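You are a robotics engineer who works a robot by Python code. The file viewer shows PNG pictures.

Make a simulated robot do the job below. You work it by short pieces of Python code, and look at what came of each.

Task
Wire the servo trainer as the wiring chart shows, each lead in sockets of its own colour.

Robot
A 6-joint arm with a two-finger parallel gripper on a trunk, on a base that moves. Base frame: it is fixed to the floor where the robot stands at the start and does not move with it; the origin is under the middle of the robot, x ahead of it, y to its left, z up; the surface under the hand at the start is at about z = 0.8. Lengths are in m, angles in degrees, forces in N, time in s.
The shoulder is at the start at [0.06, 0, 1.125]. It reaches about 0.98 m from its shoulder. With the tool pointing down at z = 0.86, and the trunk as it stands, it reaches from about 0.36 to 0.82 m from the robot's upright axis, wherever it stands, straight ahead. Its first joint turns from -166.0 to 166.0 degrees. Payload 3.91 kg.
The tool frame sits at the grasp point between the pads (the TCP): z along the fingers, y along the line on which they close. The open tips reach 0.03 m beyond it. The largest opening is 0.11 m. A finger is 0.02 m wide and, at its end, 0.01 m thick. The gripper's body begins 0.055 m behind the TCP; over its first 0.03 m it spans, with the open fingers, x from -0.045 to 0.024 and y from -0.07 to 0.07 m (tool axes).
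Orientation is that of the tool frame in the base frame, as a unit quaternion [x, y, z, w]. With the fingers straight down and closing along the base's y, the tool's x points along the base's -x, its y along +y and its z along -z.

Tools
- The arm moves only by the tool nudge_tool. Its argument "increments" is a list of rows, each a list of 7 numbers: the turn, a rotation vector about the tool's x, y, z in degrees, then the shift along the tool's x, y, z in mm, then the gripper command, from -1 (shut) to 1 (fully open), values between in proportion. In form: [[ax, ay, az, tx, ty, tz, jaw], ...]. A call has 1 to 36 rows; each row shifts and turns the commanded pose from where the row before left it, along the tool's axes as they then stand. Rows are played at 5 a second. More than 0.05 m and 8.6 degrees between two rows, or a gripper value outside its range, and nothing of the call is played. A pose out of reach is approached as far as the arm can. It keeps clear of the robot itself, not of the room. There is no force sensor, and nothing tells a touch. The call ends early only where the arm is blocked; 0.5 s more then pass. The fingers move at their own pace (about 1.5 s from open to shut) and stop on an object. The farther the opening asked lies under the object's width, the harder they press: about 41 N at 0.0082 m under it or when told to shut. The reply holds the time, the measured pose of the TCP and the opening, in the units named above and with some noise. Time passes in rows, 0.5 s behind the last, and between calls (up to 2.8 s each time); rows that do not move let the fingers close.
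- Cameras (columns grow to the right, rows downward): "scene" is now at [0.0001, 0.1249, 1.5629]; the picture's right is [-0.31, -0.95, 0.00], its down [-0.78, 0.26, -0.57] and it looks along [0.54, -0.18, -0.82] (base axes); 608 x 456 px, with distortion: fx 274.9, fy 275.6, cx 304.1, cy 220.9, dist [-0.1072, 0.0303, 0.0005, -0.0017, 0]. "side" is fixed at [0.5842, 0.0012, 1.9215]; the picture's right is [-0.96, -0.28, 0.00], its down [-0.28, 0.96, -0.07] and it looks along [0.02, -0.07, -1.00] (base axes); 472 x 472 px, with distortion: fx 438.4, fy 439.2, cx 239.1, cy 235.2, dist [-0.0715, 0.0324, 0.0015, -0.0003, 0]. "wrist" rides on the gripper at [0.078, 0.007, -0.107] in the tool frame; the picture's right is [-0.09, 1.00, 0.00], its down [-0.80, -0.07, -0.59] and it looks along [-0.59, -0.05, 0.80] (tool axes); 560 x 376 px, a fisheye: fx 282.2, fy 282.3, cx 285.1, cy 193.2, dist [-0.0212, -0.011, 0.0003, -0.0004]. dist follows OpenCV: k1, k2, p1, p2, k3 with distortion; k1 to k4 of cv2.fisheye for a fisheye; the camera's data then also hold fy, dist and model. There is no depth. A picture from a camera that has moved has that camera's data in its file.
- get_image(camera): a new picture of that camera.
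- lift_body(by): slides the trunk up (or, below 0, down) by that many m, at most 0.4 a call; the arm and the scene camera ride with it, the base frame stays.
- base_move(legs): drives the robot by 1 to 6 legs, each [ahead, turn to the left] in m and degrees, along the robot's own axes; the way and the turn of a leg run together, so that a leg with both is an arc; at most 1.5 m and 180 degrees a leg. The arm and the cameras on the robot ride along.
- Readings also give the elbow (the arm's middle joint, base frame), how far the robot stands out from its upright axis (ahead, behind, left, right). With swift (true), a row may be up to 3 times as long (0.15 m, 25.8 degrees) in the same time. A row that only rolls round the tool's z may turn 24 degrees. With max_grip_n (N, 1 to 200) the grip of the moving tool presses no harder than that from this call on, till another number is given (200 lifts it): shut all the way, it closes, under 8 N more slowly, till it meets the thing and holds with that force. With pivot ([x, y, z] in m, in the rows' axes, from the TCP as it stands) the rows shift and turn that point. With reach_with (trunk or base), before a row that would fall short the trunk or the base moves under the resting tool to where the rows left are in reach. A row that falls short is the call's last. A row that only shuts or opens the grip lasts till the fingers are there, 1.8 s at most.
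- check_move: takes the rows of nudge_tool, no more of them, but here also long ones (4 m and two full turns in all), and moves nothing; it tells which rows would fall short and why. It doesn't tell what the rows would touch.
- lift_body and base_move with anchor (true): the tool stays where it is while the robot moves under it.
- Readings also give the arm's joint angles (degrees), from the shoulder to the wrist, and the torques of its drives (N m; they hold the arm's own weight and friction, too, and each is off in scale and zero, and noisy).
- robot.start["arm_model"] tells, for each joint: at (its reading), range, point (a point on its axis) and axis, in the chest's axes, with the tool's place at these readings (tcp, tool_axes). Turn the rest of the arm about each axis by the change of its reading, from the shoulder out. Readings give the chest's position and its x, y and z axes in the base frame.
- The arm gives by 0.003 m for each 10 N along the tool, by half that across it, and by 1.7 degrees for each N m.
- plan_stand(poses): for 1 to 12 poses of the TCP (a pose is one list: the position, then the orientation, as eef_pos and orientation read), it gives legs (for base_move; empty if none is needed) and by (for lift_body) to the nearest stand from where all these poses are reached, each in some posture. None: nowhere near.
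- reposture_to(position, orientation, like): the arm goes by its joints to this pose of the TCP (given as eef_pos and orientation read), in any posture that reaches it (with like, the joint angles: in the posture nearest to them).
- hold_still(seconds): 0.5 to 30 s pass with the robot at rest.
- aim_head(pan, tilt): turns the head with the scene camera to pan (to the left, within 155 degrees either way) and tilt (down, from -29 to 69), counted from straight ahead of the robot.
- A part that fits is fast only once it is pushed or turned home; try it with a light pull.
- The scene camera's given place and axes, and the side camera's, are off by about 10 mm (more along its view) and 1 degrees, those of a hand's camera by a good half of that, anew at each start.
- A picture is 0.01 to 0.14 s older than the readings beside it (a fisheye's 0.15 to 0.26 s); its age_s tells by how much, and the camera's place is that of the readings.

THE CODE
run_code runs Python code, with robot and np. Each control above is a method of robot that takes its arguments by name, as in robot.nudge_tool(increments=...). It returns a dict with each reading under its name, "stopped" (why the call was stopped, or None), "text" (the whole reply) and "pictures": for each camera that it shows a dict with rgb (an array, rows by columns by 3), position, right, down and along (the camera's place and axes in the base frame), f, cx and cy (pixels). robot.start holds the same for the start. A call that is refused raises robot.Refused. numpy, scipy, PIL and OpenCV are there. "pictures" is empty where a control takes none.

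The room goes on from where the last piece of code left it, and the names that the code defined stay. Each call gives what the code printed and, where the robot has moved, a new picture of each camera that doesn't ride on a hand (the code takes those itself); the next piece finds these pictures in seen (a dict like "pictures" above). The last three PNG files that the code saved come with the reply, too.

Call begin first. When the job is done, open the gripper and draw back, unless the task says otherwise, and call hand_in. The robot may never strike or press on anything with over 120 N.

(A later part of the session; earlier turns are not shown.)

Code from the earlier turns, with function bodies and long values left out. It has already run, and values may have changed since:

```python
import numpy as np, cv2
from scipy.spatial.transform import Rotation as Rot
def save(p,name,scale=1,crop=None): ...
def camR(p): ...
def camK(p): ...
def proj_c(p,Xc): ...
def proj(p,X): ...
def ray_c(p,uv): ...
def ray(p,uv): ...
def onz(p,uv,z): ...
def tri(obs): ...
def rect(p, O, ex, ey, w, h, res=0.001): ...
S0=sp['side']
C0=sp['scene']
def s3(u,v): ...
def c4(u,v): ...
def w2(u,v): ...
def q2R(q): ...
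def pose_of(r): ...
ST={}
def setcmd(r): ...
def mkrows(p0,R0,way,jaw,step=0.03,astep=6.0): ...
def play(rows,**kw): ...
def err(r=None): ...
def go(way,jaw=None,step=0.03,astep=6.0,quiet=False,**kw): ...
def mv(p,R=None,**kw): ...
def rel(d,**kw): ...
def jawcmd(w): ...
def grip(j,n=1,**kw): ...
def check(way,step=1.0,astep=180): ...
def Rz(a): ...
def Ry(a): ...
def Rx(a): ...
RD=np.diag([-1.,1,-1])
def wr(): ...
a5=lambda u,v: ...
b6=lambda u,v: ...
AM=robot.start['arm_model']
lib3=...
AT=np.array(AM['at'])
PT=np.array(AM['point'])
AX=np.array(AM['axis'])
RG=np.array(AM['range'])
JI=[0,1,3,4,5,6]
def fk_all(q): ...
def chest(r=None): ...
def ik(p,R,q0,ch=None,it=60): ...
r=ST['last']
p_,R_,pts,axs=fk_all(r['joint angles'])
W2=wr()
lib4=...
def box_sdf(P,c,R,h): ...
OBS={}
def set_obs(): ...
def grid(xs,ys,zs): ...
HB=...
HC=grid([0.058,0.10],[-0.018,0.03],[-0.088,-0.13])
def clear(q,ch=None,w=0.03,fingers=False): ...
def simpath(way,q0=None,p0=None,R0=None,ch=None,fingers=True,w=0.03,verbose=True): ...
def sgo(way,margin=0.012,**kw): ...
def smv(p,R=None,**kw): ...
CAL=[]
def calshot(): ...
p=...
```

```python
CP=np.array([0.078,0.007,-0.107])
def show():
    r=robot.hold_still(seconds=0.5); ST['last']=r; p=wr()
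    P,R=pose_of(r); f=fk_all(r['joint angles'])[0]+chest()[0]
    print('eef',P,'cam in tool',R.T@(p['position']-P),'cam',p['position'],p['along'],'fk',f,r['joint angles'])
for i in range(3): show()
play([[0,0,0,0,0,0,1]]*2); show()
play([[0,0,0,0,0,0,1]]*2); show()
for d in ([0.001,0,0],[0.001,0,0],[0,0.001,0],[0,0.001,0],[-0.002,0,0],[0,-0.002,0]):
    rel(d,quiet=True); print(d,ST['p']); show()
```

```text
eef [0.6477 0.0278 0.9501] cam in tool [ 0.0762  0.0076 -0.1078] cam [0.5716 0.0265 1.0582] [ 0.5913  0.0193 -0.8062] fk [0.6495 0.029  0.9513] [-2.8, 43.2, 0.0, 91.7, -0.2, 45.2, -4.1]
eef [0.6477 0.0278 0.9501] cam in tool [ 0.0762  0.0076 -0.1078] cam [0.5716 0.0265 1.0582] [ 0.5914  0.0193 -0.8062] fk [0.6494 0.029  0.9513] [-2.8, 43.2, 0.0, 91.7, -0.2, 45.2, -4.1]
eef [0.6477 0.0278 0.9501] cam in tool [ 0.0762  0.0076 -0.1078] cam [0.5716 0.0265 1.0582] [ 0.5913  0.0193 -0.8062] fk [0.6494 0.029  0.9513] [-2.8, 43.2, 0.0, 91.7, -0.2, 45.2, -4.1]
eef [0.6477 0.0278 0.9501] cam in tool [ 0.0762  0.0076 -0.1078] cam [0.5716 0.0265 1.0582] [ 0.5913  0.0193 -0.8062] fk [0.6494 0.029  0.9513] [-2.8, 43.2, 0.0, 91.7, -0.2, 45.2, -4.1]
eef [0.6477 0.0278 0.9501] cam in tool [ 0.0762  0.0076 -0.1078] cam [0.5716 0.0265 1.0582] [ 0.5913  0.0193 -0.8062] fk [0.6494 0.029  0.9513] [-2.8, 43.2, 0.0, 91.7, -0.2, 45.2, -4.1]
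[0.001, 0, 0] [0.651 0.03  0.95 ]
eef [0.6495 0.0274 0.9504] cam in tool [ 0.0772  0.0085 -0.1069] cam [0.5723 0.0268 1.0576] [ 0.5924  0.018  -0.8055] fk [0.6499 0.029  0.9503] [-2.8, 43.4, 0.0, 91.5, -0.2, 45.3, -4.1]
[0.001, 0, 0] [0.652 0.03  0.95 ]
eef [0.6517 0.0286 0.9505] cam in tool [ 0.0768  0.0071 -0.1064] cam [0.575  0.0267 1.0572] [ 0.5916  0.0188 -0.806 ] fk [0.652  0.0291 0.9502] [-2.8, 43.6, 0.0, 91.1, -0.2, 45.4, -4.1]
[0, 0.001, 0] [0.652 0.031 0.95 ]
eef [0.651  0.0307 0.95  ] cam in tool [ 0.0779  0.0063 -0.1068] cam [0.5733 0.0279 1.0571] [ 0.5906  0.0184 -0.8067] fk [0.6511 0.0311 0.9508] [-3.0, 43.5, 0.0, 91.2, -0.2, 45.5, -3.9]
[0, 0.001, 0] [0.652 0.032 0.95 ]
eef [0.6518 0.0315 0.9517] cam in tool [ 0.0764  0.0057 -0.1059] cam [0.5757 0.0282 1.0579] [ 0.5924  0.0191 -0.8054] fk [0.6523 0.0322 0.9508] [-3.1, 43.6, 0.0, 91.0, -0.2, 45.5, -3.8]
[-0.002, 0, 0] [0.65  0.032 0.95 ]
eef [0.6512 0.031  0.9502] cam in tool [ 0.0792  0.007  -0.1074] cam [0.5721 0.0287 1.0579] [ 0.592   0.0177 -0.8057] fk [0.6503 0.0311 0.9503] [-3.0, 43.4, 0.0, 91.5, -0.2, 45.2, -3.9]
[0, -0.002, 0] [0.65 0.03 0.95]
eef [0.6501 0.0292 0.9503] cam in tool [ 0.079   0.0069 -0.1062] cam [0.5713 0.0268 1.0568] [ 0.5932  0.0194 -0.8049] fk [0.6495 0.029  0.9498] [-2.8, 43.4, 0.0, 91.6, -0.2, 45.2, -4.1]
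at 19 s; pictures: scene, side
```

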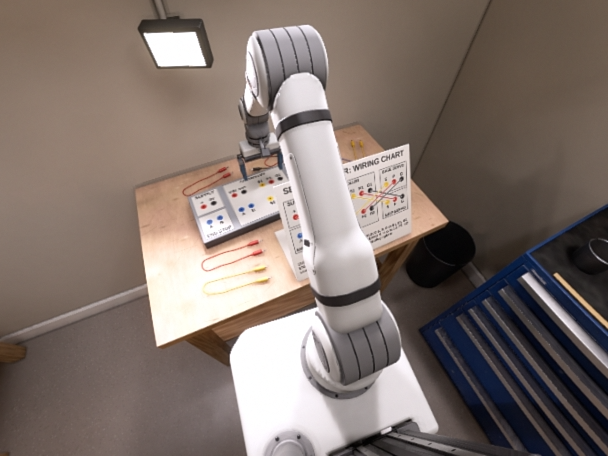

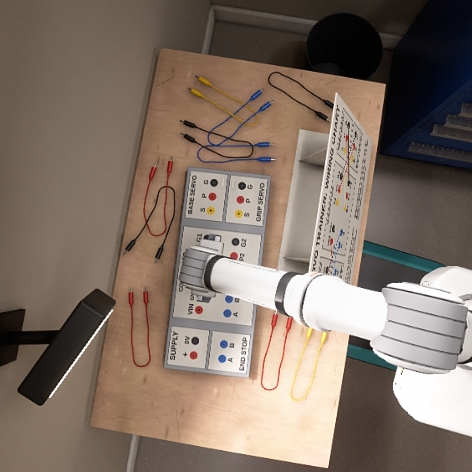

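```python
def TR_(yaw,pitch=0,roll=0): return Rz(yaw)@RD@Ry(pitch)@Rx(roll)
poses=[([0.68,0.18,0.93],TR_(7)),([0.66,0.18,0.90],TR_(45)),([0.64,0.18,0.93],TR_(90)),([0.62,0.12,0.93],TR_(90,-25)),
([0.63,0.06,0.92],TR_(90,25)),([0.66,0.0,0.92],TR_(45,0,20)),([0.68,-0.12,0.92],TR_(7)),([0.68,-0.15,0.92],TR_(-40)),([0.64,-0.15,0.93],TR_(-85)),([0.64,-0.05,0.93],TR_(-85,-25)),([0.64,0.06,0.92],TR_(-85,25)),([0.68,0.05,0.92],TR_(-30,0,-20)),([0.68,0.03,0.90],TR_(7,-15))]
simpath(poses,w=0.11)
for P,R in poses:
    smv(P,R); calshot()
def montage(ims,cols,name,scale=1):
    ims=[i['rgb'] if isinstance(i,dict) else i for i in ims]
    h=max(i.shape[0] for i in ims); w=max(i.shape[1] for i in ims)
    rows=(len(ims)+cols-1)//cols; M=np.zeros((rows*h,cols*w,3),np.uint8)
    for k,i in enumerate(ims): M[(k//cols)*h:(k//cols)*h+i.shape[0],(k%cols)*w:(k%cols)*w+i.shape[1]]=i
    save(M,name,scale)
montage(CAL[3:15],3,'m.png')
save(CAL[-1],'w.png',4,(130,0,430,230))
```

```text
sim ok True maxjump 9.9 q [-2. 47.  0. 97.  3. 22. -8.] [(0.03, 'fing', 'board', 12), (0.046, 'wrist', 'lamp', 0), (0.049, 'fore', 'lamp', 0), (0.059, 'flange', 'lamp', 0)]
at [0.6805 0.1789 0.9307] err mm [ 0.5 -1.1  0.7] deg [-0.24  0.21 -0.12] open 0.1102 q [-16.2, 51.8, 0.0, 77.9, -0.2, 50.5, 9.4]
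at [0.6595 0.1793 0.8999] err mm [-0.5 -0.7 -0.1] deg [ 0.02  0.26 -0.08] open 0.1102 q [-16.6, 52.1, 0.0, 83.0, 0.0, 44.9, -28.5]
at [0.6404 0.1806 0.9305] err mm [0.4 0.6 0.5] deg [-0.16  0.   -0.16] open 0.1102 q [-17.2, 47.0, 0.0, 87.9, 0.0, 45.1, -72.7]
at [0.6205 0.1192 0.9299] err mm [ 0.5 -0.8 -0.1] deg [ 0.22 -0.34 -0.32] open 0.1102 q [-3.2, 43.9, 0.0, 98.6, 38.9, 42.7, -117.0]
at [0.6304 0.0593 0.9217] err mm [ 0.4 -0.7  1.7] deg [ 0.17 -0.02 -0.08] open 0.1102 q [-14.3, 47.7, 0.0, 92.3, -31.6, 51.2, -53.2]
at [ 0.6581 -0.0001  0.9209] err mm [-1.9 -0.1  0.9] deg [ 0.03  0.05 -0.1 ] open 0.1102 q [-5.0, 43.5, 0.0, 100.3, -34.7, 27.4, -10.1]
at [ 0.6781 -0.1202  0.9207] err mm [-1.9 -0.2  0.7] deg [-0.23 -0.01  0.11] open 0.1102 q [11.0, 50.5, 0.0, 82.3, 0.0, 47.1, -18.1]
at [ 0.6808 -0.1509  0.9216] err mm [ 0.8 -0.9  1.6] deg [ 0.    0.   -0.35] open 0.1102 q [13.7, 51.5, 0.0, 80.2, -0.1, 48.3, 26.7]
at [ 0.6397 -0.1509  0.93  ] err mm [-0.3 -0.9 -0. ] deg [-0.16 -0.01 -0.22] open 0.1102 q [14.6, 46.1, 0.0, 89.9, -0.1, 44.1, 70.7]
at [ 0.6394 -0.051   0.9303] err mm [-0.6 -1.   0.3] deg [-0.17 -0.24 -0.05] open 0.1102 q [-3.6, 45.2, 0.0, 95.8, -37.3, 44.6, 117.0]
at [0.6403 0.059  0.9213] err mm [ 0.3 -1.   1.3] deg [ 0.12 -0.51 -0.05] open 0.1102 q [2.8, 47.6, 0.0, 92.5, 34.1, 48.6, 57.3]
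at [0.6799 0.0493 0.919 ] err mm [-0.1 -0.7 -1. ] deg [-0.26 -0.17 -0.04] open 0.1102 q [1.1, 46.7, 0.0, 93.4, 32.0, 34.0, 3.0]
at [0.6796 0.0282 0.9001] err mm [-0.4 -1.8  0.1] deg [ 0.1  -0.08  0.19] open 0.1102 q [-2.3, 46.5, 0.0, 97.0, 3.8, 21.4, -8.3]
at 52 s; pictures: scene, side, m.png, w.png
```

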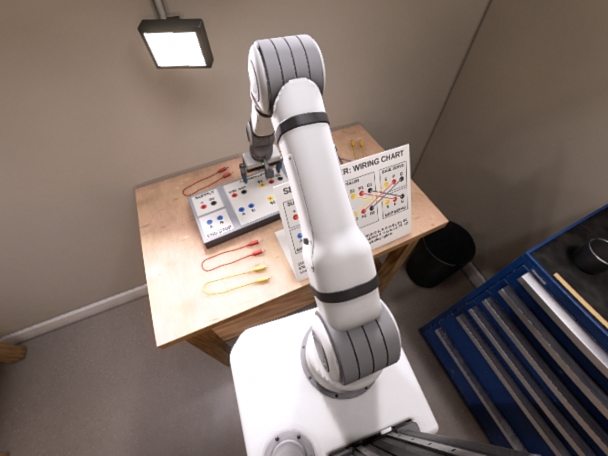

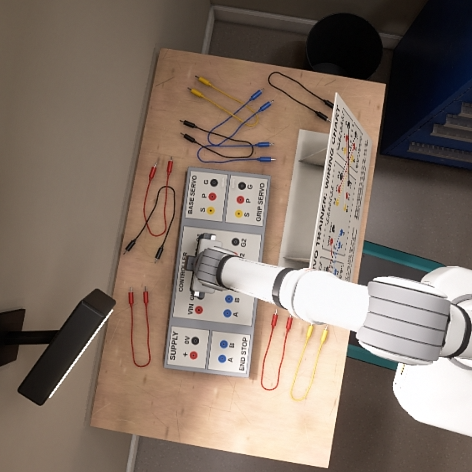

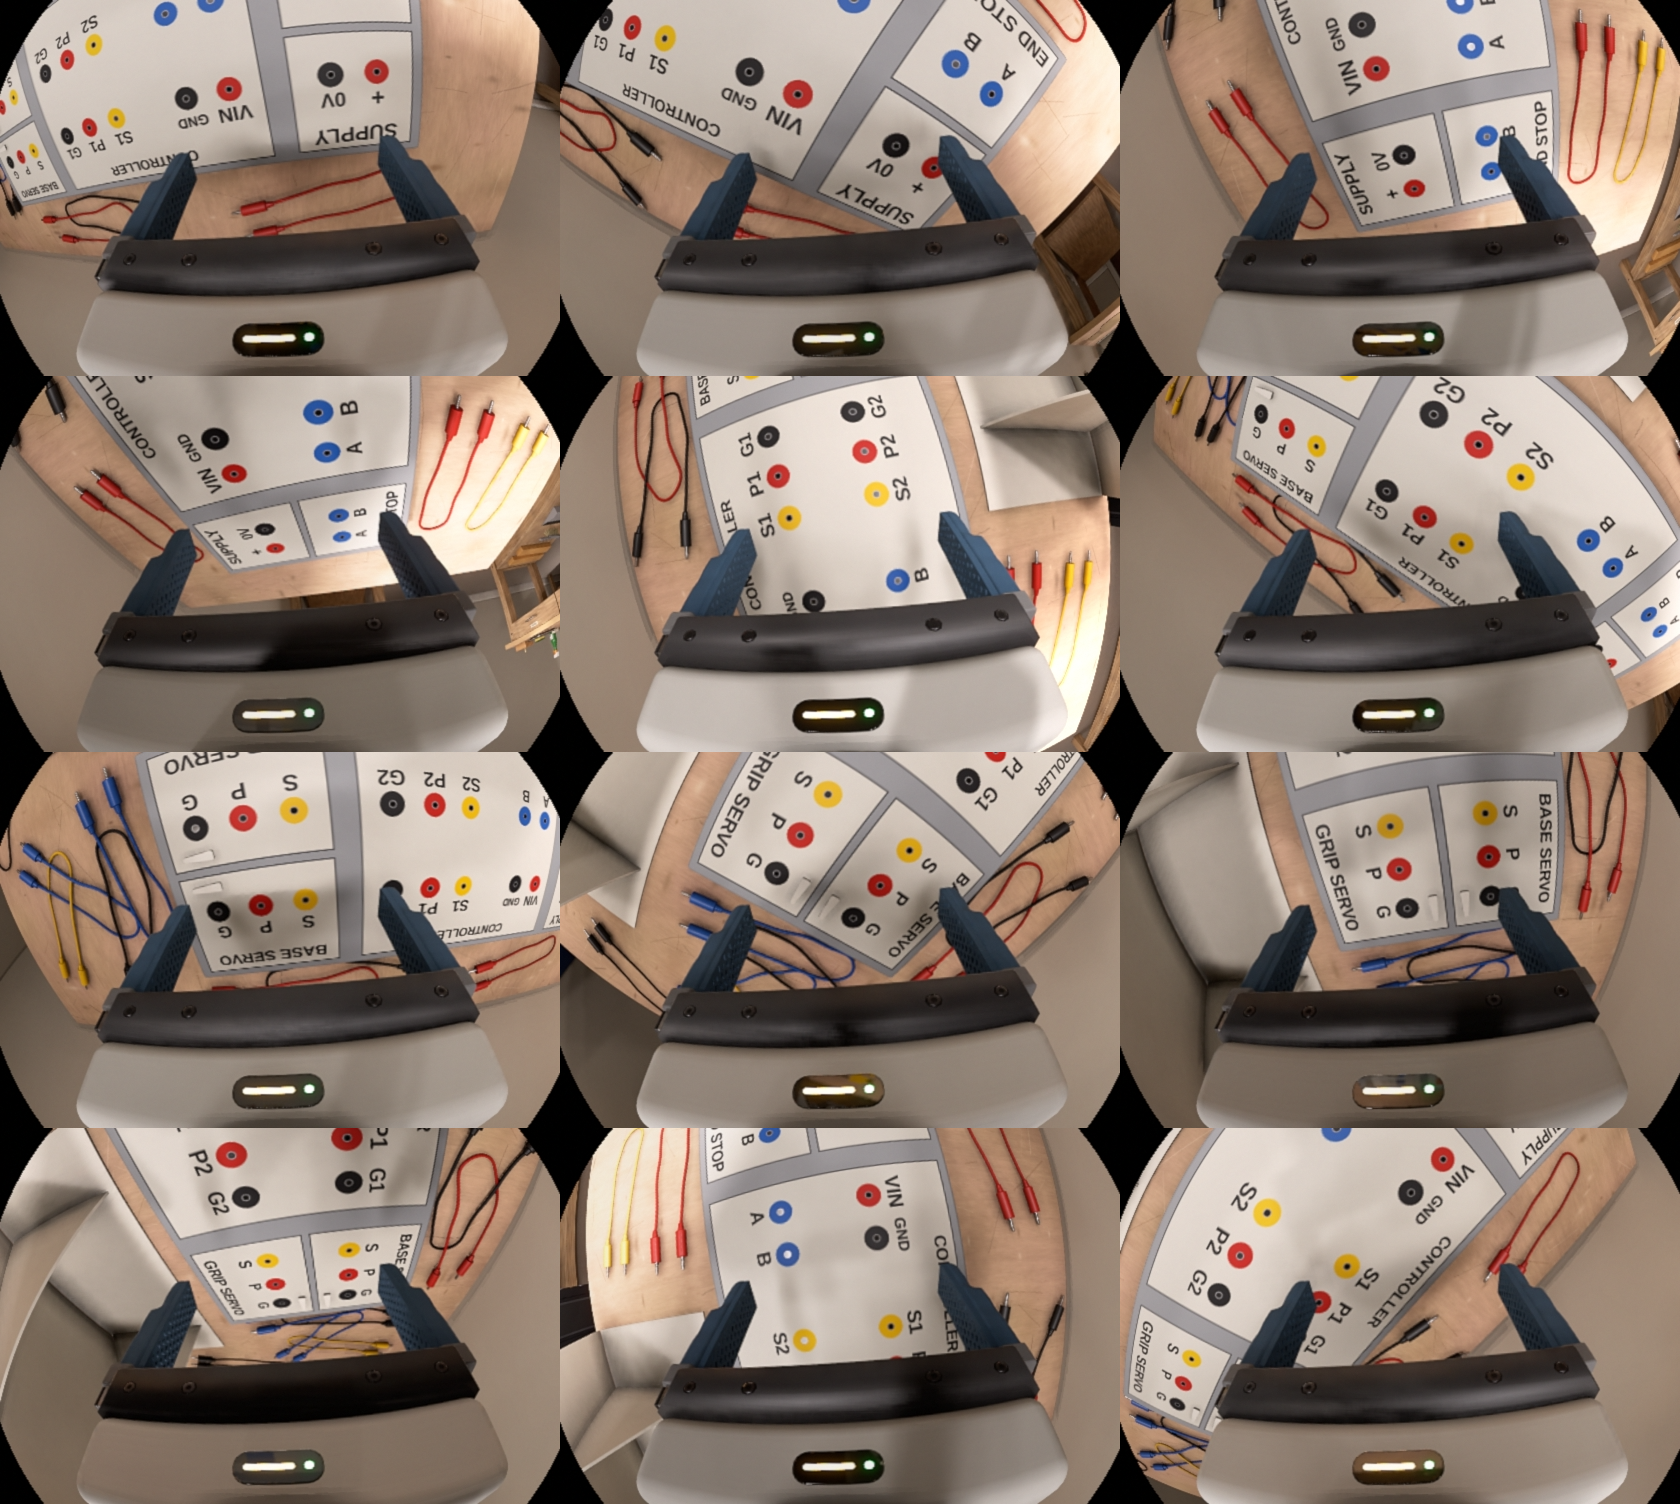

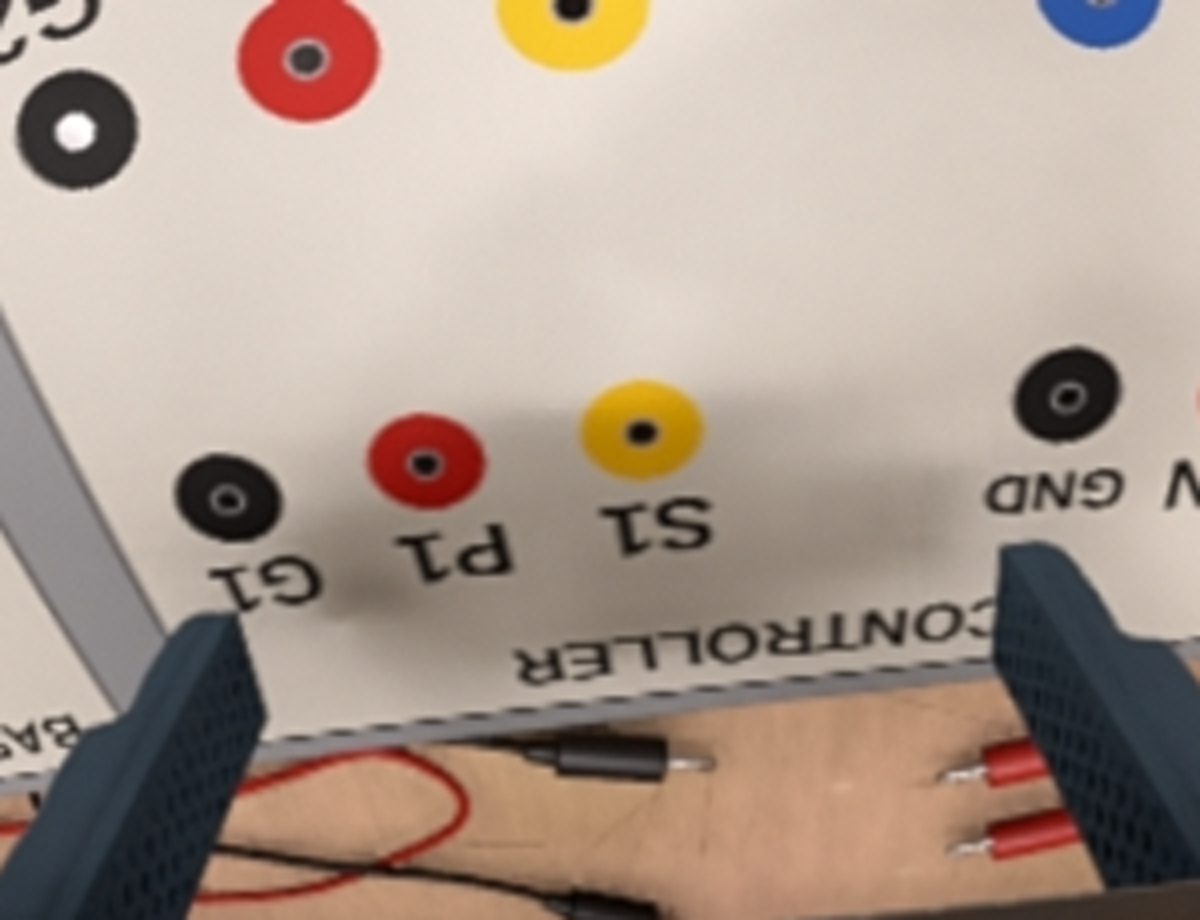

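```python
from scipy.optimize import least_squares
from scipy import ndimage as ndi
names=['+','0V','VIN','GND','S1','P1','G1','Sb','Pb','Gb','Ae','Be','Ac','Bc','S2','P2','G2','Sg','Pg','Gg']
pix={'+':(989,244),'0V':(940,245),'VIN':(810,251),'GND':(737,257),'S1':(581,274),'P1':(502,286),'G1':(427,297),'Sb':(298,322),'Pb':(245,333),'Gb':(200,343),
'Ae':(1002,116),'Be':(952,109),'Ac':(811,101),'Bc':(732,101),'S2':(556,117),'P2':(469,132),'G2':(387,151),'Sg':(250,191),'Pg':(197,211),'Gg':(151,229)}
SK={n:onz(CAL[2],w2(*pix[n]),0.837)[0] for n in names}
lib5=r'''
def sample(p,X,gray=False):
    sh=X.shape[:-1]; uv=proj(p,X.reshape(-1,3)).astype(np.float32)
    im=p['rgb'].astype(np.float32)
    out=cv2.remap(im,uv[:,0].reshape(sh),uv[:,1].reshape(sh),cv2.INTER_LINEAR,borderValue=(-1,-1,-1))
    return out
def find_sock(p,X,search=0.009,RAD=0.0095):
    uv=proj(p,X)[0]
    if not(8<uv[0]<552 and 6<uv[1]<370): return None
    res=0.0004; n=int((search+0.014)/res)
    g=np.arange(-n,n+1)*res; gx,gy=np.meshgrid(g,g)
    P=np.stack([X[0]+gx,X[1]+gy,np.full_like(gx,X[2])],-1)
    I=sample(p,P).min(2)
    m=int(0.013/res); k=np.arange(-m,m+1)*res; rr=np.hypot(*np.meshgrid(k,k))
    inner=(rr>0.004)&(rr<RAD-0.0008); outer=(rr>RAD+0.0008)&(rr<RAD+0.003)
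    K=(outer/outer.sum()-inner/inner.sum()).astype(np.float32)
    C=cv2.filter2D(I,-1,K)[m:-m,m:-m]
    j,i=np.unravel_index(C.argmax(),C.shape)
    if C.max()<35: return None
    c=np.array([X[0]+g[m+i],X[1]+g[m+j]])
    for it in range(2):
        a=np.linspace(0,2*np.pi,48,endpoint=False); rs=np.arange(0.006,0.0131,0.0001)
        P=np.stack([c[0]+np.cos(a)[:,None]*rs,c[1]+np.sin(a)[:,None]*rs,np.full((48,len(rs)),X[2])],-1)
        I=sample(p,P).min(2)
        lo=I[:,:12].mean(1); hi=I[:,-15:].mean(1)
        good=(I.min(1)>=0)&(hi-lo>0.6*np.percentile(hi-lo,75))&(hi-lo>30)
        if good.sum()<36: return None
        fr=(I-lo[:,None])/(hi-lo+1e-6)[:,None]
        e=rs[0]-0.00005+(1-fr).sum(1)*0.0001
        A=np.c_[np.ones(48),np.cos(a),np.sin(a),np.cos(2*a),np.sin(2*a)]
        for k in range(3):
            s=np.linalg.lstsq(A[good],e[good],rcond=None)[0]; rsd=e-A@s
            good=good&(np.abs(rsd)<max(0.00025,2.5*np.std(rsd[good])))
        c=c+s[1:3]
    if good.sum()<36 or np.std(rsd[good])>0.0003 or abs(s[0]-RAD)>0.0012: return None
    return proj(p,[c[0],c[1],X[2]])[0],s[0],np.array([c[0],c[1],X[2]])
'''
open('lib5.py','w').write(lib5); exec(lib5)
obs=[]
for k,p in enumerate(CAL):
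    c=0
    for n in names:
        f=find_sock(p,SK[n],0.014)
        if f is not None: obs.append((k,names.index(n),f[0],f[1])); c+=1
    print(k,c,end='; ')
print('radius',np.median([o[3] for o in obs]))
Rc0=np.mean([p['cmd'][1].T@camR(p) for p in CAL],0); u,s,vt=np.linalg.svd(Rc0); Rc0=u@vt
tc0=np.mean([p['cmd'][1].T@(p['position']-p['cmd'][0]) for p in CAL],0)
print(Rc0,tc0)
def ba(obs,CAL,Rc0,tc0,SK):
    nv=len(CAL); O=np.array([o[2] for o in obs]); vi=np.array([o[0] for o in obs]); si=np.array([o[1] for o in obs])
    def unpack(x):
        Rc=Rc0@Rot.from_rotvec(x[:3]).as_matrix(); tc=tc0+x[3:6]
        S=np.c_[x[6:46].reshape(20,2),np.full(20,x[46])]
        return Rc,tc,S,x[47:].reshape(nv,6)
    def f(x):
        Rc,tc,S,D=unpack(x); res=np.zeros((len(obs),2))
        for k,p in enumerate(CAL):
            P=p['cmd'][0]+D[k,:3]; R=Rot.from_rotvec(D[k,3:]).as_matrix()@p['cmd'][1]
            m=vi==k
            if m.any(): res[m]=proj_c(p,(S[si[m]]-(P+R@tc))@(R@Rc))-O[m]
        return np.r_[res.ravel()/0.2,(D[:,:3]/0.0007).ravel(),(D[:,3:]/np.radians(0.2)).ravel()]
    x0=np.r_[np.zeros(6),np.array([SK[n][:2] for n in names]).ravel(),SK['+'][2],np.zeros(nv*6)]
    s=least_squares(f,x0,loss='soft_l1',x_scale=1e-3,f_scale=2)
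    r=f(s.x)[:2*len(obs)]*0.2
    print('rms px',r.std(),'max',np.abs(r).max())
    return unpack(s.x)
Rc,tc,S,D=ba(obs,CAL,Rc0,tc0,SK)
print(tc,np.degrees(Rot.from_matrix(Rc0.T@Rc).as_rotvec()))
print(np.c_[D[:,:3]*1000,np.degrees(D[:,3:])].round(2))
for n,s in zip(names,S): print(n,s,Rz(-6.7)@(s-S.mean(0)))
```

```text
0 20; 1 20; 2 20; 3 15; 4 7; 5 6; 6 8; 7 7; 8 13; 9 15; 10 7; 11 5; 12 9; 13 6; 14 9; 15 14; radius 0.009285692260103926
[[-0.0879 -0.8009 -0.5923]
 [ 0.9961 -0.0706 -0.0524]
 [ 0.0002 -0.5946  0.804 ]] [ 0.0777  0.0066 -0.1074]
rms px 0.03715036140507188 max 0.13452026977097375
[ 0.0794  0.0068 -0.1131] [-0.1126  0.3342  0.2834]
[[-0.62 -0.25 -0.41 -0.08  0.27  0.04]
 [-0.3  -0.07 -0.19 -0.08  0.11  0.05]
 [-0.35 -0.65 -0.16 -0.11  0.17  0.04]
 [ 0.16  0.39 -0.34 -0.1   0.16  0.03]
 [ 0.06  0.33 -0.38 -0.   -0.03 -0.04]
 [-0.06  0.33  0.86  0.09  0.03 -0.03]
 [ 0.56 -0.    0.39  0.21 -0.04 -0.06]
 [ 0.45 -0.    0.59 -0.01 -0.05 -0.02]
 [-0.01  0.11 -0.15 -0.03  0.03 -0.03]
 [-0.45  0.61  0.21 -0.05 -0.05  0.14]
 [ 0.31 -0.11  0.32 -0.   -0.07 -0.16]
 [-0.03 -0.17 -0.24 -0.01 -0.01 -0.07]
 [-0.05 -0.34 -0.08 -0.13 -0.23  0.03]
 [ 0.37 -0.57  0.66 -0.01 -0.07  0.01]
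 [-0.14  0.1  -0.68 -0.05 -0.06 -0.07]
 [ 0.1   0.26 -0.26  0.13 -0.04  0.19]]
+ [0.6366 0.2475 0.8398] [ 0.0217  0.2229 -0.    ]
0V [0.6428 0.2128 0.8398] [ 0.0238  0.1877 -0.    ]
VIN [0.656  0.1389 0.8398] [ 0.0283  0.1128 -0.    ]
GND [0.6622 0.1046 0.8398] [ 0.0304  0.078  -0.    ]
S1 [0.6745 0.0356 0.8398] [ 0.0346  0.008  -0.    ]
P1 [0.6806 0.0012 0.8398] [ 0.0367 -0.0269 -0.    ]
G1 [ 0.6868 -0.0334  0.8398] [ 0.0388 -0.0619 -0.    ]
Sb [ 0.6991 -0.1022  0.8398] [ 0.043  -0.1317 -0.    ]
Pb [ 0.7053 -0.1366  0.8398] [ 0.0451 -0.1666 -0.    ]
Gb [ 0.7114 -0.1709  0.8398] [ 0.0472 -0.2014 -0.    ]
Ae [0.5676 0.2351 0.8398] [-0.0483  0.2186 -0.    ]
Be [0.5738 0.2004 0.8398] [-0.0462  0.1835 -0.    ]
Ac [0.5871 0.1266 0.8398] [-0.0416  0.1086 -0.    ]
Bc [0.5932 0.0922 0.8398] [-0.0395  0.0737 -0.    ]
S2 [0.6056 0.0233 0.8398] [-0.0353  0.0038 -0.    ]
P2 [ 0.6117 -0.0111  0.8398] [-0.0332 -0.031  -0.    ]
G2 [ 0.6179 -0.0456  0.8398] [-0.0311 -0.0661 -0.    ]
Sg [ 0.6302 -0.1145  0.8398] [-0.0269 -0.1358 -0.    ]
Pg [ 0.6364 -0.1489  0.8398] [-0.0248 -0.1707 -0.    ]
Gg [ 0.6425 -0.1832  0.8398] [-0.0227 -0.2055 -0.    ]
at 52 s; pictures: none, as the robot has not moved
```

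```python
SK={n:s for n,s in zip(names,S)}
BC=S.mean(0); d=SK['+']-SK['Gb']; BA=np.degrees(np.arctan2(-d[0],d[1])); print('board angle',BA,BC)
OBS['board']=(np.array([BC[0],BC[1],0.8]),Rz(BA),np.array([0.105,0.262,0.04]))
lib6=r'''
def setcam(p,P,R):
    p['P']=P.copy(); p['R']=R.copy()
    p['position']=P+R@tc; M=R@Rc; p['right'],p['down'],p['along']=M[:,0],M[:,1],M[:,2]; return p
def toolcam(p):
    return setcam(dict(p),np.zeros(3),np.eye(3))
def shot(wait=0.5,fix=False):
    if wait: ST['last']=robot.hold_still(seconds=wait)
    p=wr(); p['given']=(p['position'].copy(),camR(p)); p['cmd']=(ST['p'].copy(),ST['R'].copy()); p['r']=ST['last']
    setcam(p,ST['p'],ST['R'])
    if fix: fixpose(p)
    return p
def fixpose(p,skip=(),verbose=True):
    ob=[]
    for n in names:
        if n in skip or n in ST.get('full',()): continue
        f=find_sock(p,SK[n],0.004,0.0093)
        if f is not None: ob.append((n,f[0]))
    if not ob:
        if verbose: print('  no sockets seen')
        return []
    X=np.array([SK[n] for n,_ in ob]); U=np.array([u for _,u in ob]); P0,R0=p['cmd']
    def f(x):
        P=P0+x[:3]; R=Rot.from_rotvec(x[3:]).as_matrix()@R0
        return np.r_[((proj_c(p,(X-(P+R@tc))@(R@Rc))-U)/0.12).ravel(),x[:3]/0.0006,x[3:]/np.radians(0.15)]
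    s=least_squares(f,np.zeros(6),x_scale=1e-3,loss='soft_l1',f_scale=2); x=s.x
    setcam(p,P0+x[:3],Rot.from_rotvec(x[3:]).as_matrix()@R0)
    if verbose: print('  fix',[n for n,_ in ob],'dP',np.round(x[:3]*1000,2),'dR',np.round(np.degrees(x[3:]),2),'rms',round(float(f(x)[:2*len(ob)].std()*0.12),2))
    return ob
def overlay(p,pts=(),lines=(),scale=4,crop=None):
    im=p['rgb']; x0=y0=0
    if crop is not None:
        x0,y0=max(int(crop[0]),0),max(int(crop[1]),0); im=im[y0:int(crop[3]),x0:int(crop[2])]
    im=cv2.resize(np.ascontiguousarray(im),None,fx=scale,fy=scale,interpolation=cv2.INTER_CUBIC)
    T=lambda X:((proj(p,X)-[x0,y0]+0.5)*scale-0.5)
    for X in pts:
        for u in T(X): cv2.circle(im,(int(round(u[0])),int(round(u[1]))),2,(0,255,0),-1)
    for L in lines:
        cv2.polylines(im,[np.round(T(L)*16).astype(np.int32)],False,(0,255,255),1,cv2.LINE_AA,4)
    return im
def topview(p,c,z,h=0.05,res=0.0002,gridmm=10):
    # picture: up = +x, left = +y
    im=rect(p,[c[0]+h,c[1]+h,z],[0,-1,0],[-1,0,0],2*h,2*h,res).copy()
    if gridmm:
        g=gridmm/1000
        for k in range(int(np.ceil((c[0]-h)/g)),int((c[0]+h)/g)+1):
            r=int(round((c[0]+h-k*g)/res)); cv2.line(im,(0,r),(8,r),(0,0,255),1); cv2.putText(im,'%d'%round(k*g*1000),(10,r+4),0,0.4,(0,0,255),1,cv2.LINE_AA)
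        for k in range(int(np.ceil((c[1]-h)/g)),int(np.floor((c[1]+h)/g))+1):
            r=int(round((c[1]+h-k*g)/res)); cv2.line(im,(r,0),(r,8),(0,0,255),1); cv2.putText(im,'%d'%round(k*g*1000),(r-12,20),0,0.4,(0,0,255),1,cv2.LINE_AA)
    return im
'''
open('lib6.py','w').write(lib6); exec(lib6)
for k,p in enumerate(CAL): setcam(p,p['cmd'][0]+D[k,:3],Rot.from_rotvec(D[k,3:]).as_matrix()@p['cmd'][1])
tcm=toolcam(CAL[-1])
L=[np.array([[0.01,s*0.055,-0.03],[0.01,s*0.055,0.03],[-0.01,s*0.055,0.03],[-0.01,s*0.055,-0.03]]) for s in(-1,1)]
save(overlay(tcm,lines=L,scale=4,crop=(100,110,480,260)),'f.png')
sgo([([0.66,0.15,0.95],TR_(45)),([0.52,0.17,0.95],TR_(97,15)),([0.44,0.15,0.87],TR_(97,25))])
A1=shot(); save(A1,'w.png',2)
save(topview(A1,[0.46,0.12],0.8055,0.06),'t.png')
```

```text
board angle 10.132344475173499 [0.6411 0.0236 0.8398]
at [0.4378 0.1492 0.8692] err mm [-2.2 -0.8 -0.8] deg [ 0.13 -0.14 -0.16] open 0.1102 q [-32.6, 41.5, 0.0, 121.9, -41.5, 35.1, -26.4]
at 56 s; pictures: scene, side, f.png, w.png, t.png
```

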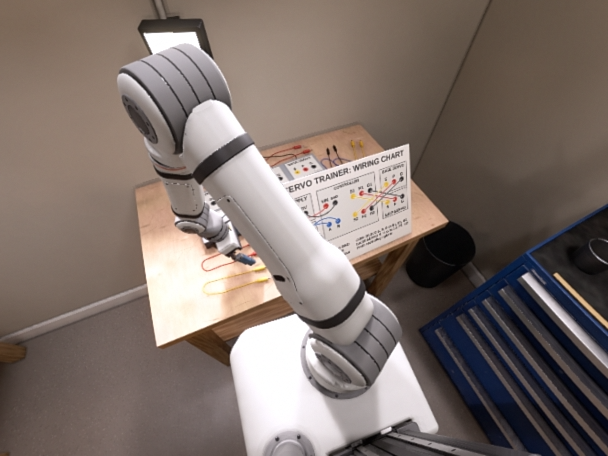

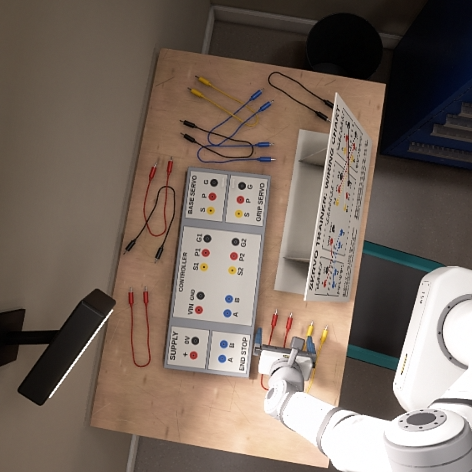

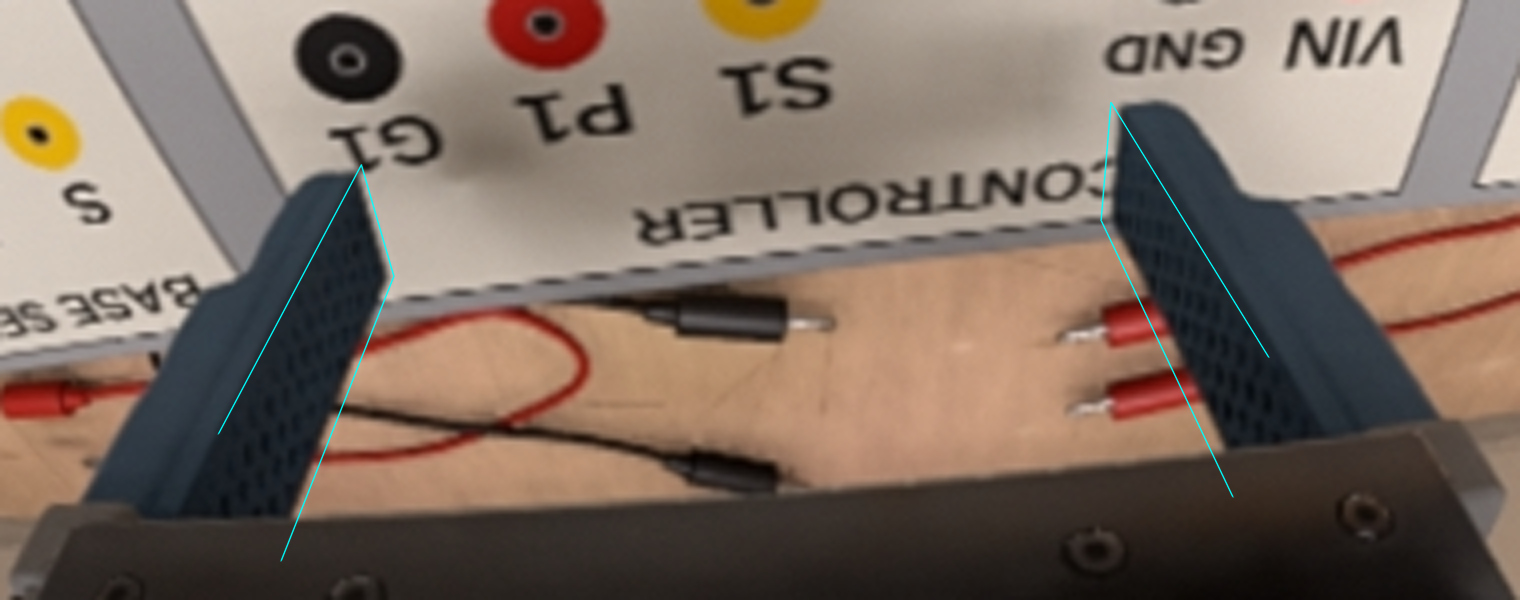

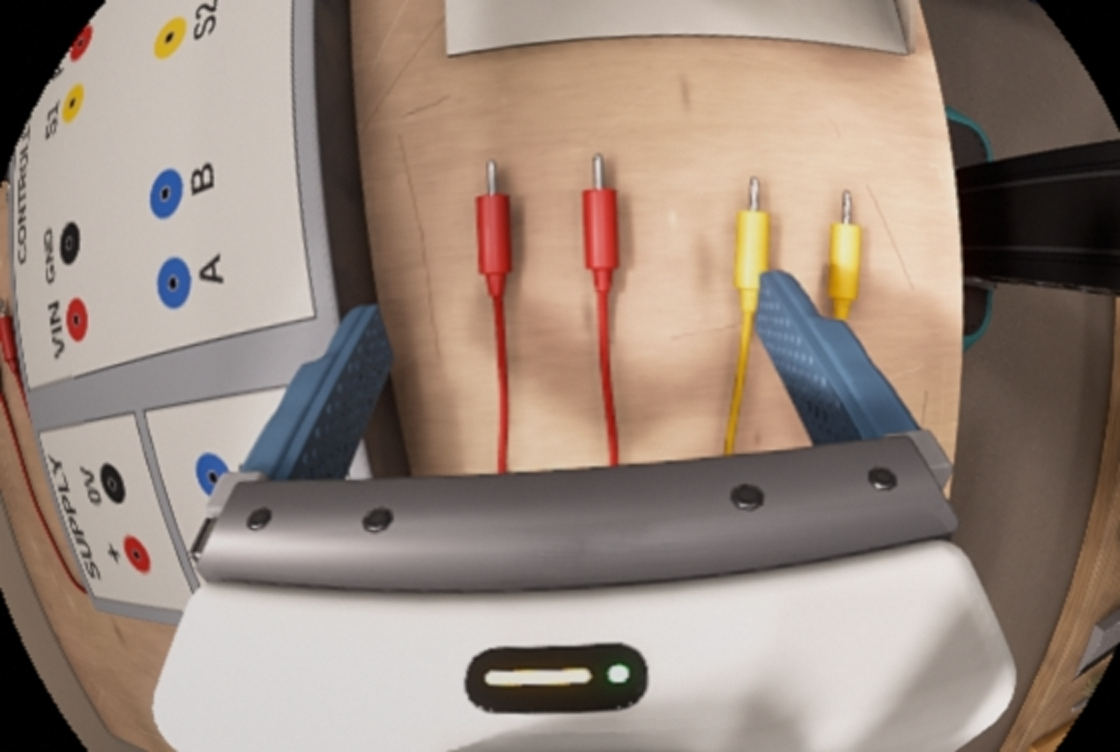

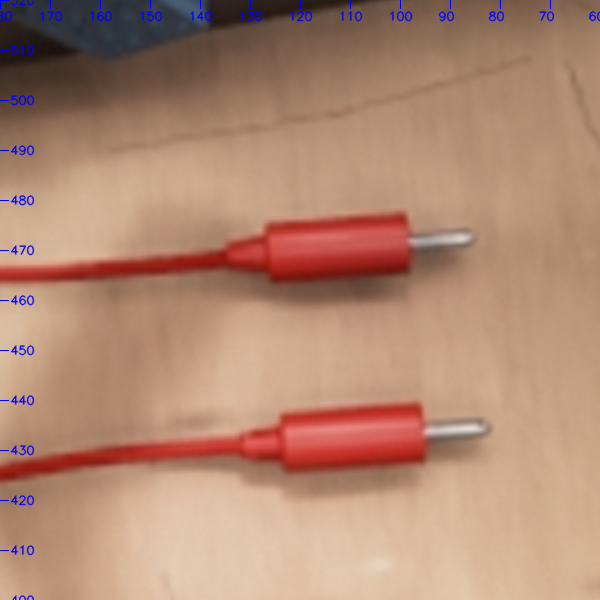

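```python
sgo([([0.44,0.22,0.98],TR_(97,10)),([0.34,0.36,1.15],TR_(60,0)),([0.30,0.36,1.28],TR_(38,0))],jaw=jawcmd(0.03))
r=robot.aim_head(pan=38,tilt=25); ST['last']=r
HS=[]
def hshot():
    p=robot.get_image(camera='scene')['pictures']['scene']; p['cmd']=(ST['p'].copy(),ST['R'].copy()); HS.append(p); return p
def handcrop(p):
    P,R=p['cmd']; T=lambda X:np.array(X,float)@R.T+P
    L=[T([[-0.045,-0.07,z],[0.024,-0.07,z],[0.024,0.07,z],[-0.045,0.07,z],[-0.045,-0.07,z]]) for z in(-0.055,-0.085)]
    L+=[T([[0.01,s*0.015,-0.03],[0.01,s*0.015,0.03],[-0.01,s*0.015,0.03],[-0.01,s*0.015,-0.03]]) for s in(-1,1)]
    c=proj(p,T([0,0,-0.09]))[0]
    return overlay(p,pts=[T(tc)],lines=L,scale=3,crop=(c[0]-95,c[1]-120,c[0]+95,c[1]+100))
hshot()
smv(ST['p'],TR_(128,0)); robot.hold_still(seconds=0.5); hshot()
smv(ST['p'],TR_(170,0)); robot.hold_still(seconds=0.5); hshot()
montage([handcrop(p) for p in HS],3,'h.png')
```

```text
at [0.2983 0.3583 1.279 ] err mm [-1.7 -1.7 -1. ] deg [ 0.18 -0.18  0.07] open 0.0302 q [-56.3, 3.2, 0.0, 98.5, 0.1, 78.1, 18.3]
at [0.2981 0.3602 1.2799] err mm [-1.9  0.2 -0.1] deg [ 0.21 -0.1  -0.05] open 0.0302 q [-56.3, 3.4, 0.0, 98.3, 0.1, 78.2, -71.7]
at [0.2985 0.3601 1.2803] err mm [-1.5  0.1  0.3] deg [ 0.11 -0.01  0.02] open 0.0302 q [-56.4, 3.5, 0.0, 98.1, 0.1, 78.5, -113.8]
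at 68 s; pictures: scene, side, h.png
```

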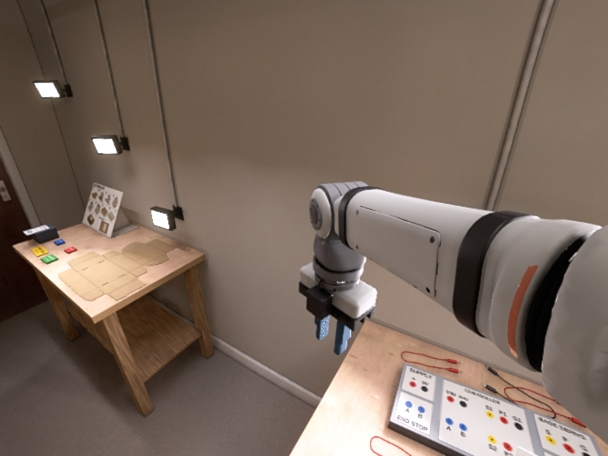

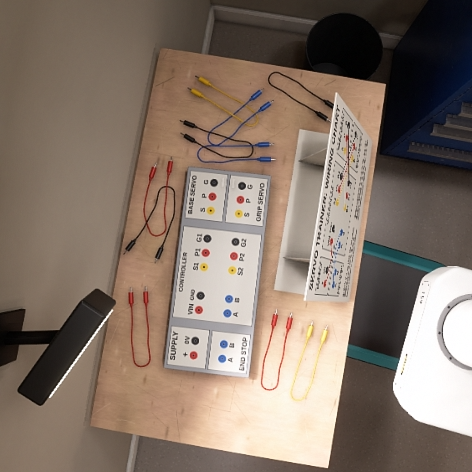

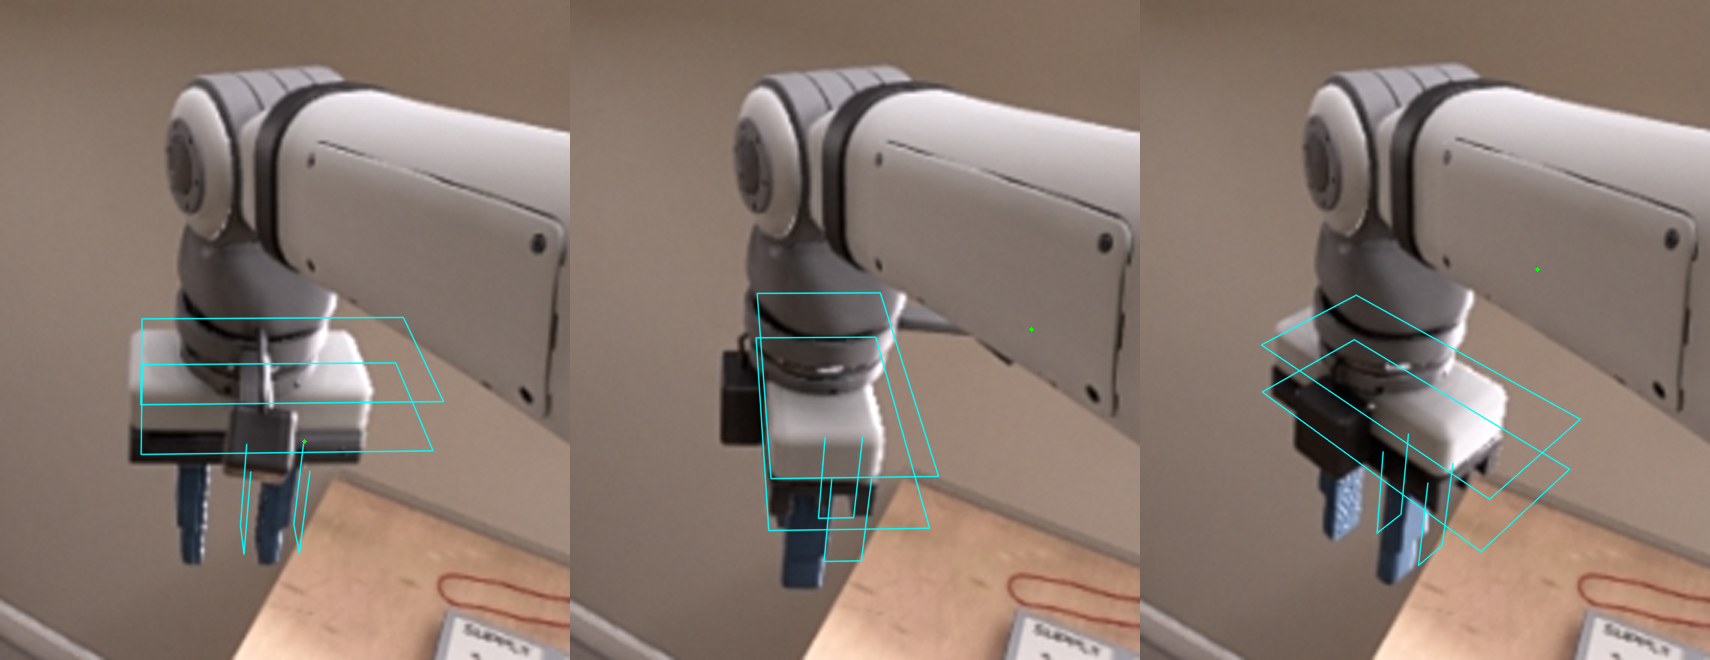

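```python
HB=np.r_[grid([-0.024,0,0.024],np.linspace(-0.059,0.059,7),[-0.055,-0.08,-0.108]),grid([-0.045],[-0.02,0,0.02],[-0.066,-0.11]),grid([-0.024,0.024],[-0.059,0.059],[-0.068])]
ZT=0.800; ZB=SK['+'][2]
lib7=r'''
LB,RB,LP,RP=0.028,0.006,0.0137,0.002
def plug_contour(p,S,d,pin=True):
    # S: centre of the shoulder, d: unit vector to the pin's tip. gives edge points (px), normals, kind
    v=S-0.01*d-p['position']; a=np.cross(d,v); a/=np.linalg.norm(a); b=np.cross(a,d)   # b points away from the camera
    dist=abs(v@b); out=[];inn=[];kind=[]
    def side(r,ss,k):
        sn=r/dist; cs=np.sqrt(1-sn*sn)
        for sg in(-1,1):
            n=sg*a*cs-b*sn
            for s in ss: out.append(S+s*d+r*n); inn.append(S+s*d+(r-0.0005)*n); kind.append(k)
    side(RB,np.linspace(-LB+0.002,-0.002,10),0)
    for s,sg,k in((0,1,1),(-LB,-1,2)):
        far=1 if (S+s*d-p['position'])@(sg*d)<0 else -1
        for t in np.radians([-70,-58,-46,-36,36,46,58,70]):
            n=a*np.sin(t)+far*b*np.cos(t); out.append(S+s*d+RB*n); inn.append(S+(s-sg*0.0005)*d+RB*n); kind.append(k)
    if pin:
        side(RP,np.linspace(0.004,LP-0.002,5),3)
        for t in np.radians([-40,0,40]):
            vv=(S+LP*d-p['position']); vv/=np.linalg.norm(vv); e=d-vv*(vv@d); e/=np.linalg.norm(e)
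            n=a*np.sin(t)+e*np.cos(t); c=S+(LP-RP)*d; out.append(c+RP*n); inn.append(c+(RP-0.0005)*n); kind.append(4)
    U=proj(p,np.array(out)); N=U-proj(p,np.array(inn)); N/=np.linalg.norm(N,axis=1)[:,None]
    return U,N,np.array(kind)
def samp(im,U):
    return np.stack([ndi.map_coordinates(im[:,:,c],[U[:,1],U[:,0]],order=1,mode='nearest') for c in range(im.shape[2])],1)
def colfeat(rgb,col):
    f=rgb.astype(np.float32); R,G,B=f[...,0],f[...,1],f[...,2]
    if col=='r': v=255*(R-G)/(R+G+30)
    elif col=='y': v=255*((R+G)/2-B)/((R+G)/2+B+30)
    elif col=='b': v=255*(B-R)/(R+B+30)
    else: v=-70*np.log(np.maximum(f.max(2),25))
    return v[...,None]
def plug_score(p,F,S,d):
    U,N,k=plug_contour(p,S,d,False)
    g=(samp(F,U-0.9*N)-samp(F,U+0.9*N))[:,0]
    g=np.sign(g)*np.sqrt(np.abs(g)+4)-2*np.sign(g)
    return g[k==0].mean()+0.5*g[k==1].mean()+0.5*g[k==2].mean()
def dirv(h): return np.array([np.cos(np.radians(h)),np.sin(np.radians(h)),0])
from scipy.optimize import minimize
def fit_plug(ps,xy,h,col,z=None,rng=0.006,hr=16,freez=False):
    if isinstance(ps,dict): ps=[ps]
    z=ZT+RB if z is None else z
    Fs=[colfeat(p['rgb'],col) for p in ps]; Fb=[ndi.gaussian_filter(F,(1.3,1.3,0)) for F in Fs]
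    def sc(x,FF):
        d=dirv(h+x[2]*3); S=np.array([xy[0],xy[1],z+(x[3]/1000 if len(x)>3 else 0)])-0.014*dirv(h)+np.array([x[0],x[1],0])/1000+0.014*d
        return -np.mean([plug_score(p,F,S,d) for p,F in zip(ps,FF)])
    g=np.arange(-rng*1000,rng*1000+.1,2.0)
    c=[(sc([a,b,t/3],Fb),a,b,t/3) for a in g for b in g for t in np.arange(-hr,hr+.1,8)]
    c.sort(); best=None
    for s0 in c[:3]:
        x=np.array(s0[1:]); 
        if freez: x=np.r_[x,0]
        for FF in(Fb,Fs):
            r=minimize(sc,x,args=(FF,),method='Nelder-Mead',options=dict(initial_simplex=np.r_[[x],x+0.8*np.eye(len(x))],xatol=0.02,fatol=1e-3)); x=r.x
        if best is None or r.fun<best.fun: best=r
    x=best.x; d=dirv(h+x[2]*3); S=np.array([xy[0],xy[1],z+(x[3]/1000 if freez else 0)])-0.014*dirv(h)+np.array([x[0],x[1],0])/1000+0.014*d
    print('  plug shoulder',np.round(S,4),'heading',round(h+x[2]*3,1),'score',round(-best.fun,1))
    return S,h+x[2]*3
def plugpic(p,S,d,scale=5,half=55,extra=(),lines=()):
    U,N,k=plug_contour(p,S,d); c=proj(p,S-0.004*d)[0]
    x0,y0=int(max(c[0]-half,0)),int(max(c[1]-half,0))
    im=overlay(p,pts=extra,lines=lines,scale=scale,crop=(x0,y0,x0+2*half,y0+2*half))
    for u in (U-[x0,y0]+0.5)*scale-0.5: cv2.circle(im,(int(round(u[0])),int(round(u[1]))),1,(0,255,0),-1)
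    return im
def grasp_pose(S,h,al,back=0.0165,h0=0.0008):
    # the finger's lower corner lies 'back' behind the shoulder and h0 over the surface; h: heading of the pin
    R=TR_(h+180,al); c=np.array([S[0],S[1],S[2]-RB+h0])-back*dirv(h)
    return c-R@np.array([-0.01,0,0.03]),R
'''
open('lib7.py','w').write(lib7); exec(lib7)
fixpose(A1)
SB,hB=fit_plug(A1,(0.4334,0.0955),-86,'r'); SA,hA=fit_plug(A1,(0.472,0.098),-86,'r')
robot.aim_head(pan=5,tilt=55)
P,R=grasp_pose(SB,hB,60)
sgo([([0.38,0.30,1.05],TR_(97,10)),(P+[0,0.02,0.10],TR_(hB+180,45)),(P+[0,0,0.03],R)],jaw=jawcmd(0.026))
A2=shot(fix=True)
fit_plug([A1,A2],SB[:2],hB,'r',freez=True,rng=0.002,hr=0)
SB2,hB2=fit_plug(A2,SB[:2],hB,'r',rng=0.002,hr=0)
montage([plugpic(A1,SB,dirv(hB)),plugpic(A2,SB2,dirv(hB2))],2,'p.png'); save(A2,'w.png',2)
```

```text
fix ['+', '0V', 'VIN', 'GND', 'S1', 'Ac', 'Bc', 'S2'] dP [-1.33 -0.51 -0.05] dR [ 0.   -0.08  0.01] rms 0.04
  plug shoulder [0.4323 0.0954 0.806 ] heading -85.5 score 11.2
  plug shoulder [0.4702 0.0985 0.806 ] heading -85.5 score 11.1
at [0.4289 0.1315 0.8544] err mm [-0.5 -1.3 -0.1] deg [-0.32  0.11 -0.09] open 0.0262 q [-40.9, 57.2, 0.0, 110.8, -48.8, 67.8, -10.5]
  fix ['+', '0V', 'VIN', 'GND', 'S1', 'P1', 'G1', 'Sb', 'Pb', 'Gb', 'Be', 'Ac', 'Bc', 'S2', 'P2', 'G2', 'Sg'] dP [-0.09 -1.03 -0.75] dR [-0.21 -0.04  0.02] rms 0.05
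  plug shoulder [0.4325 0.0952 0.8055] heading -85.3 score 10.8
  plug shoulder [0.4326 0.095  0.806 ] heading -85.5 score 10.5
at 75 s; pictures: scene, side, p.png, w.png
```

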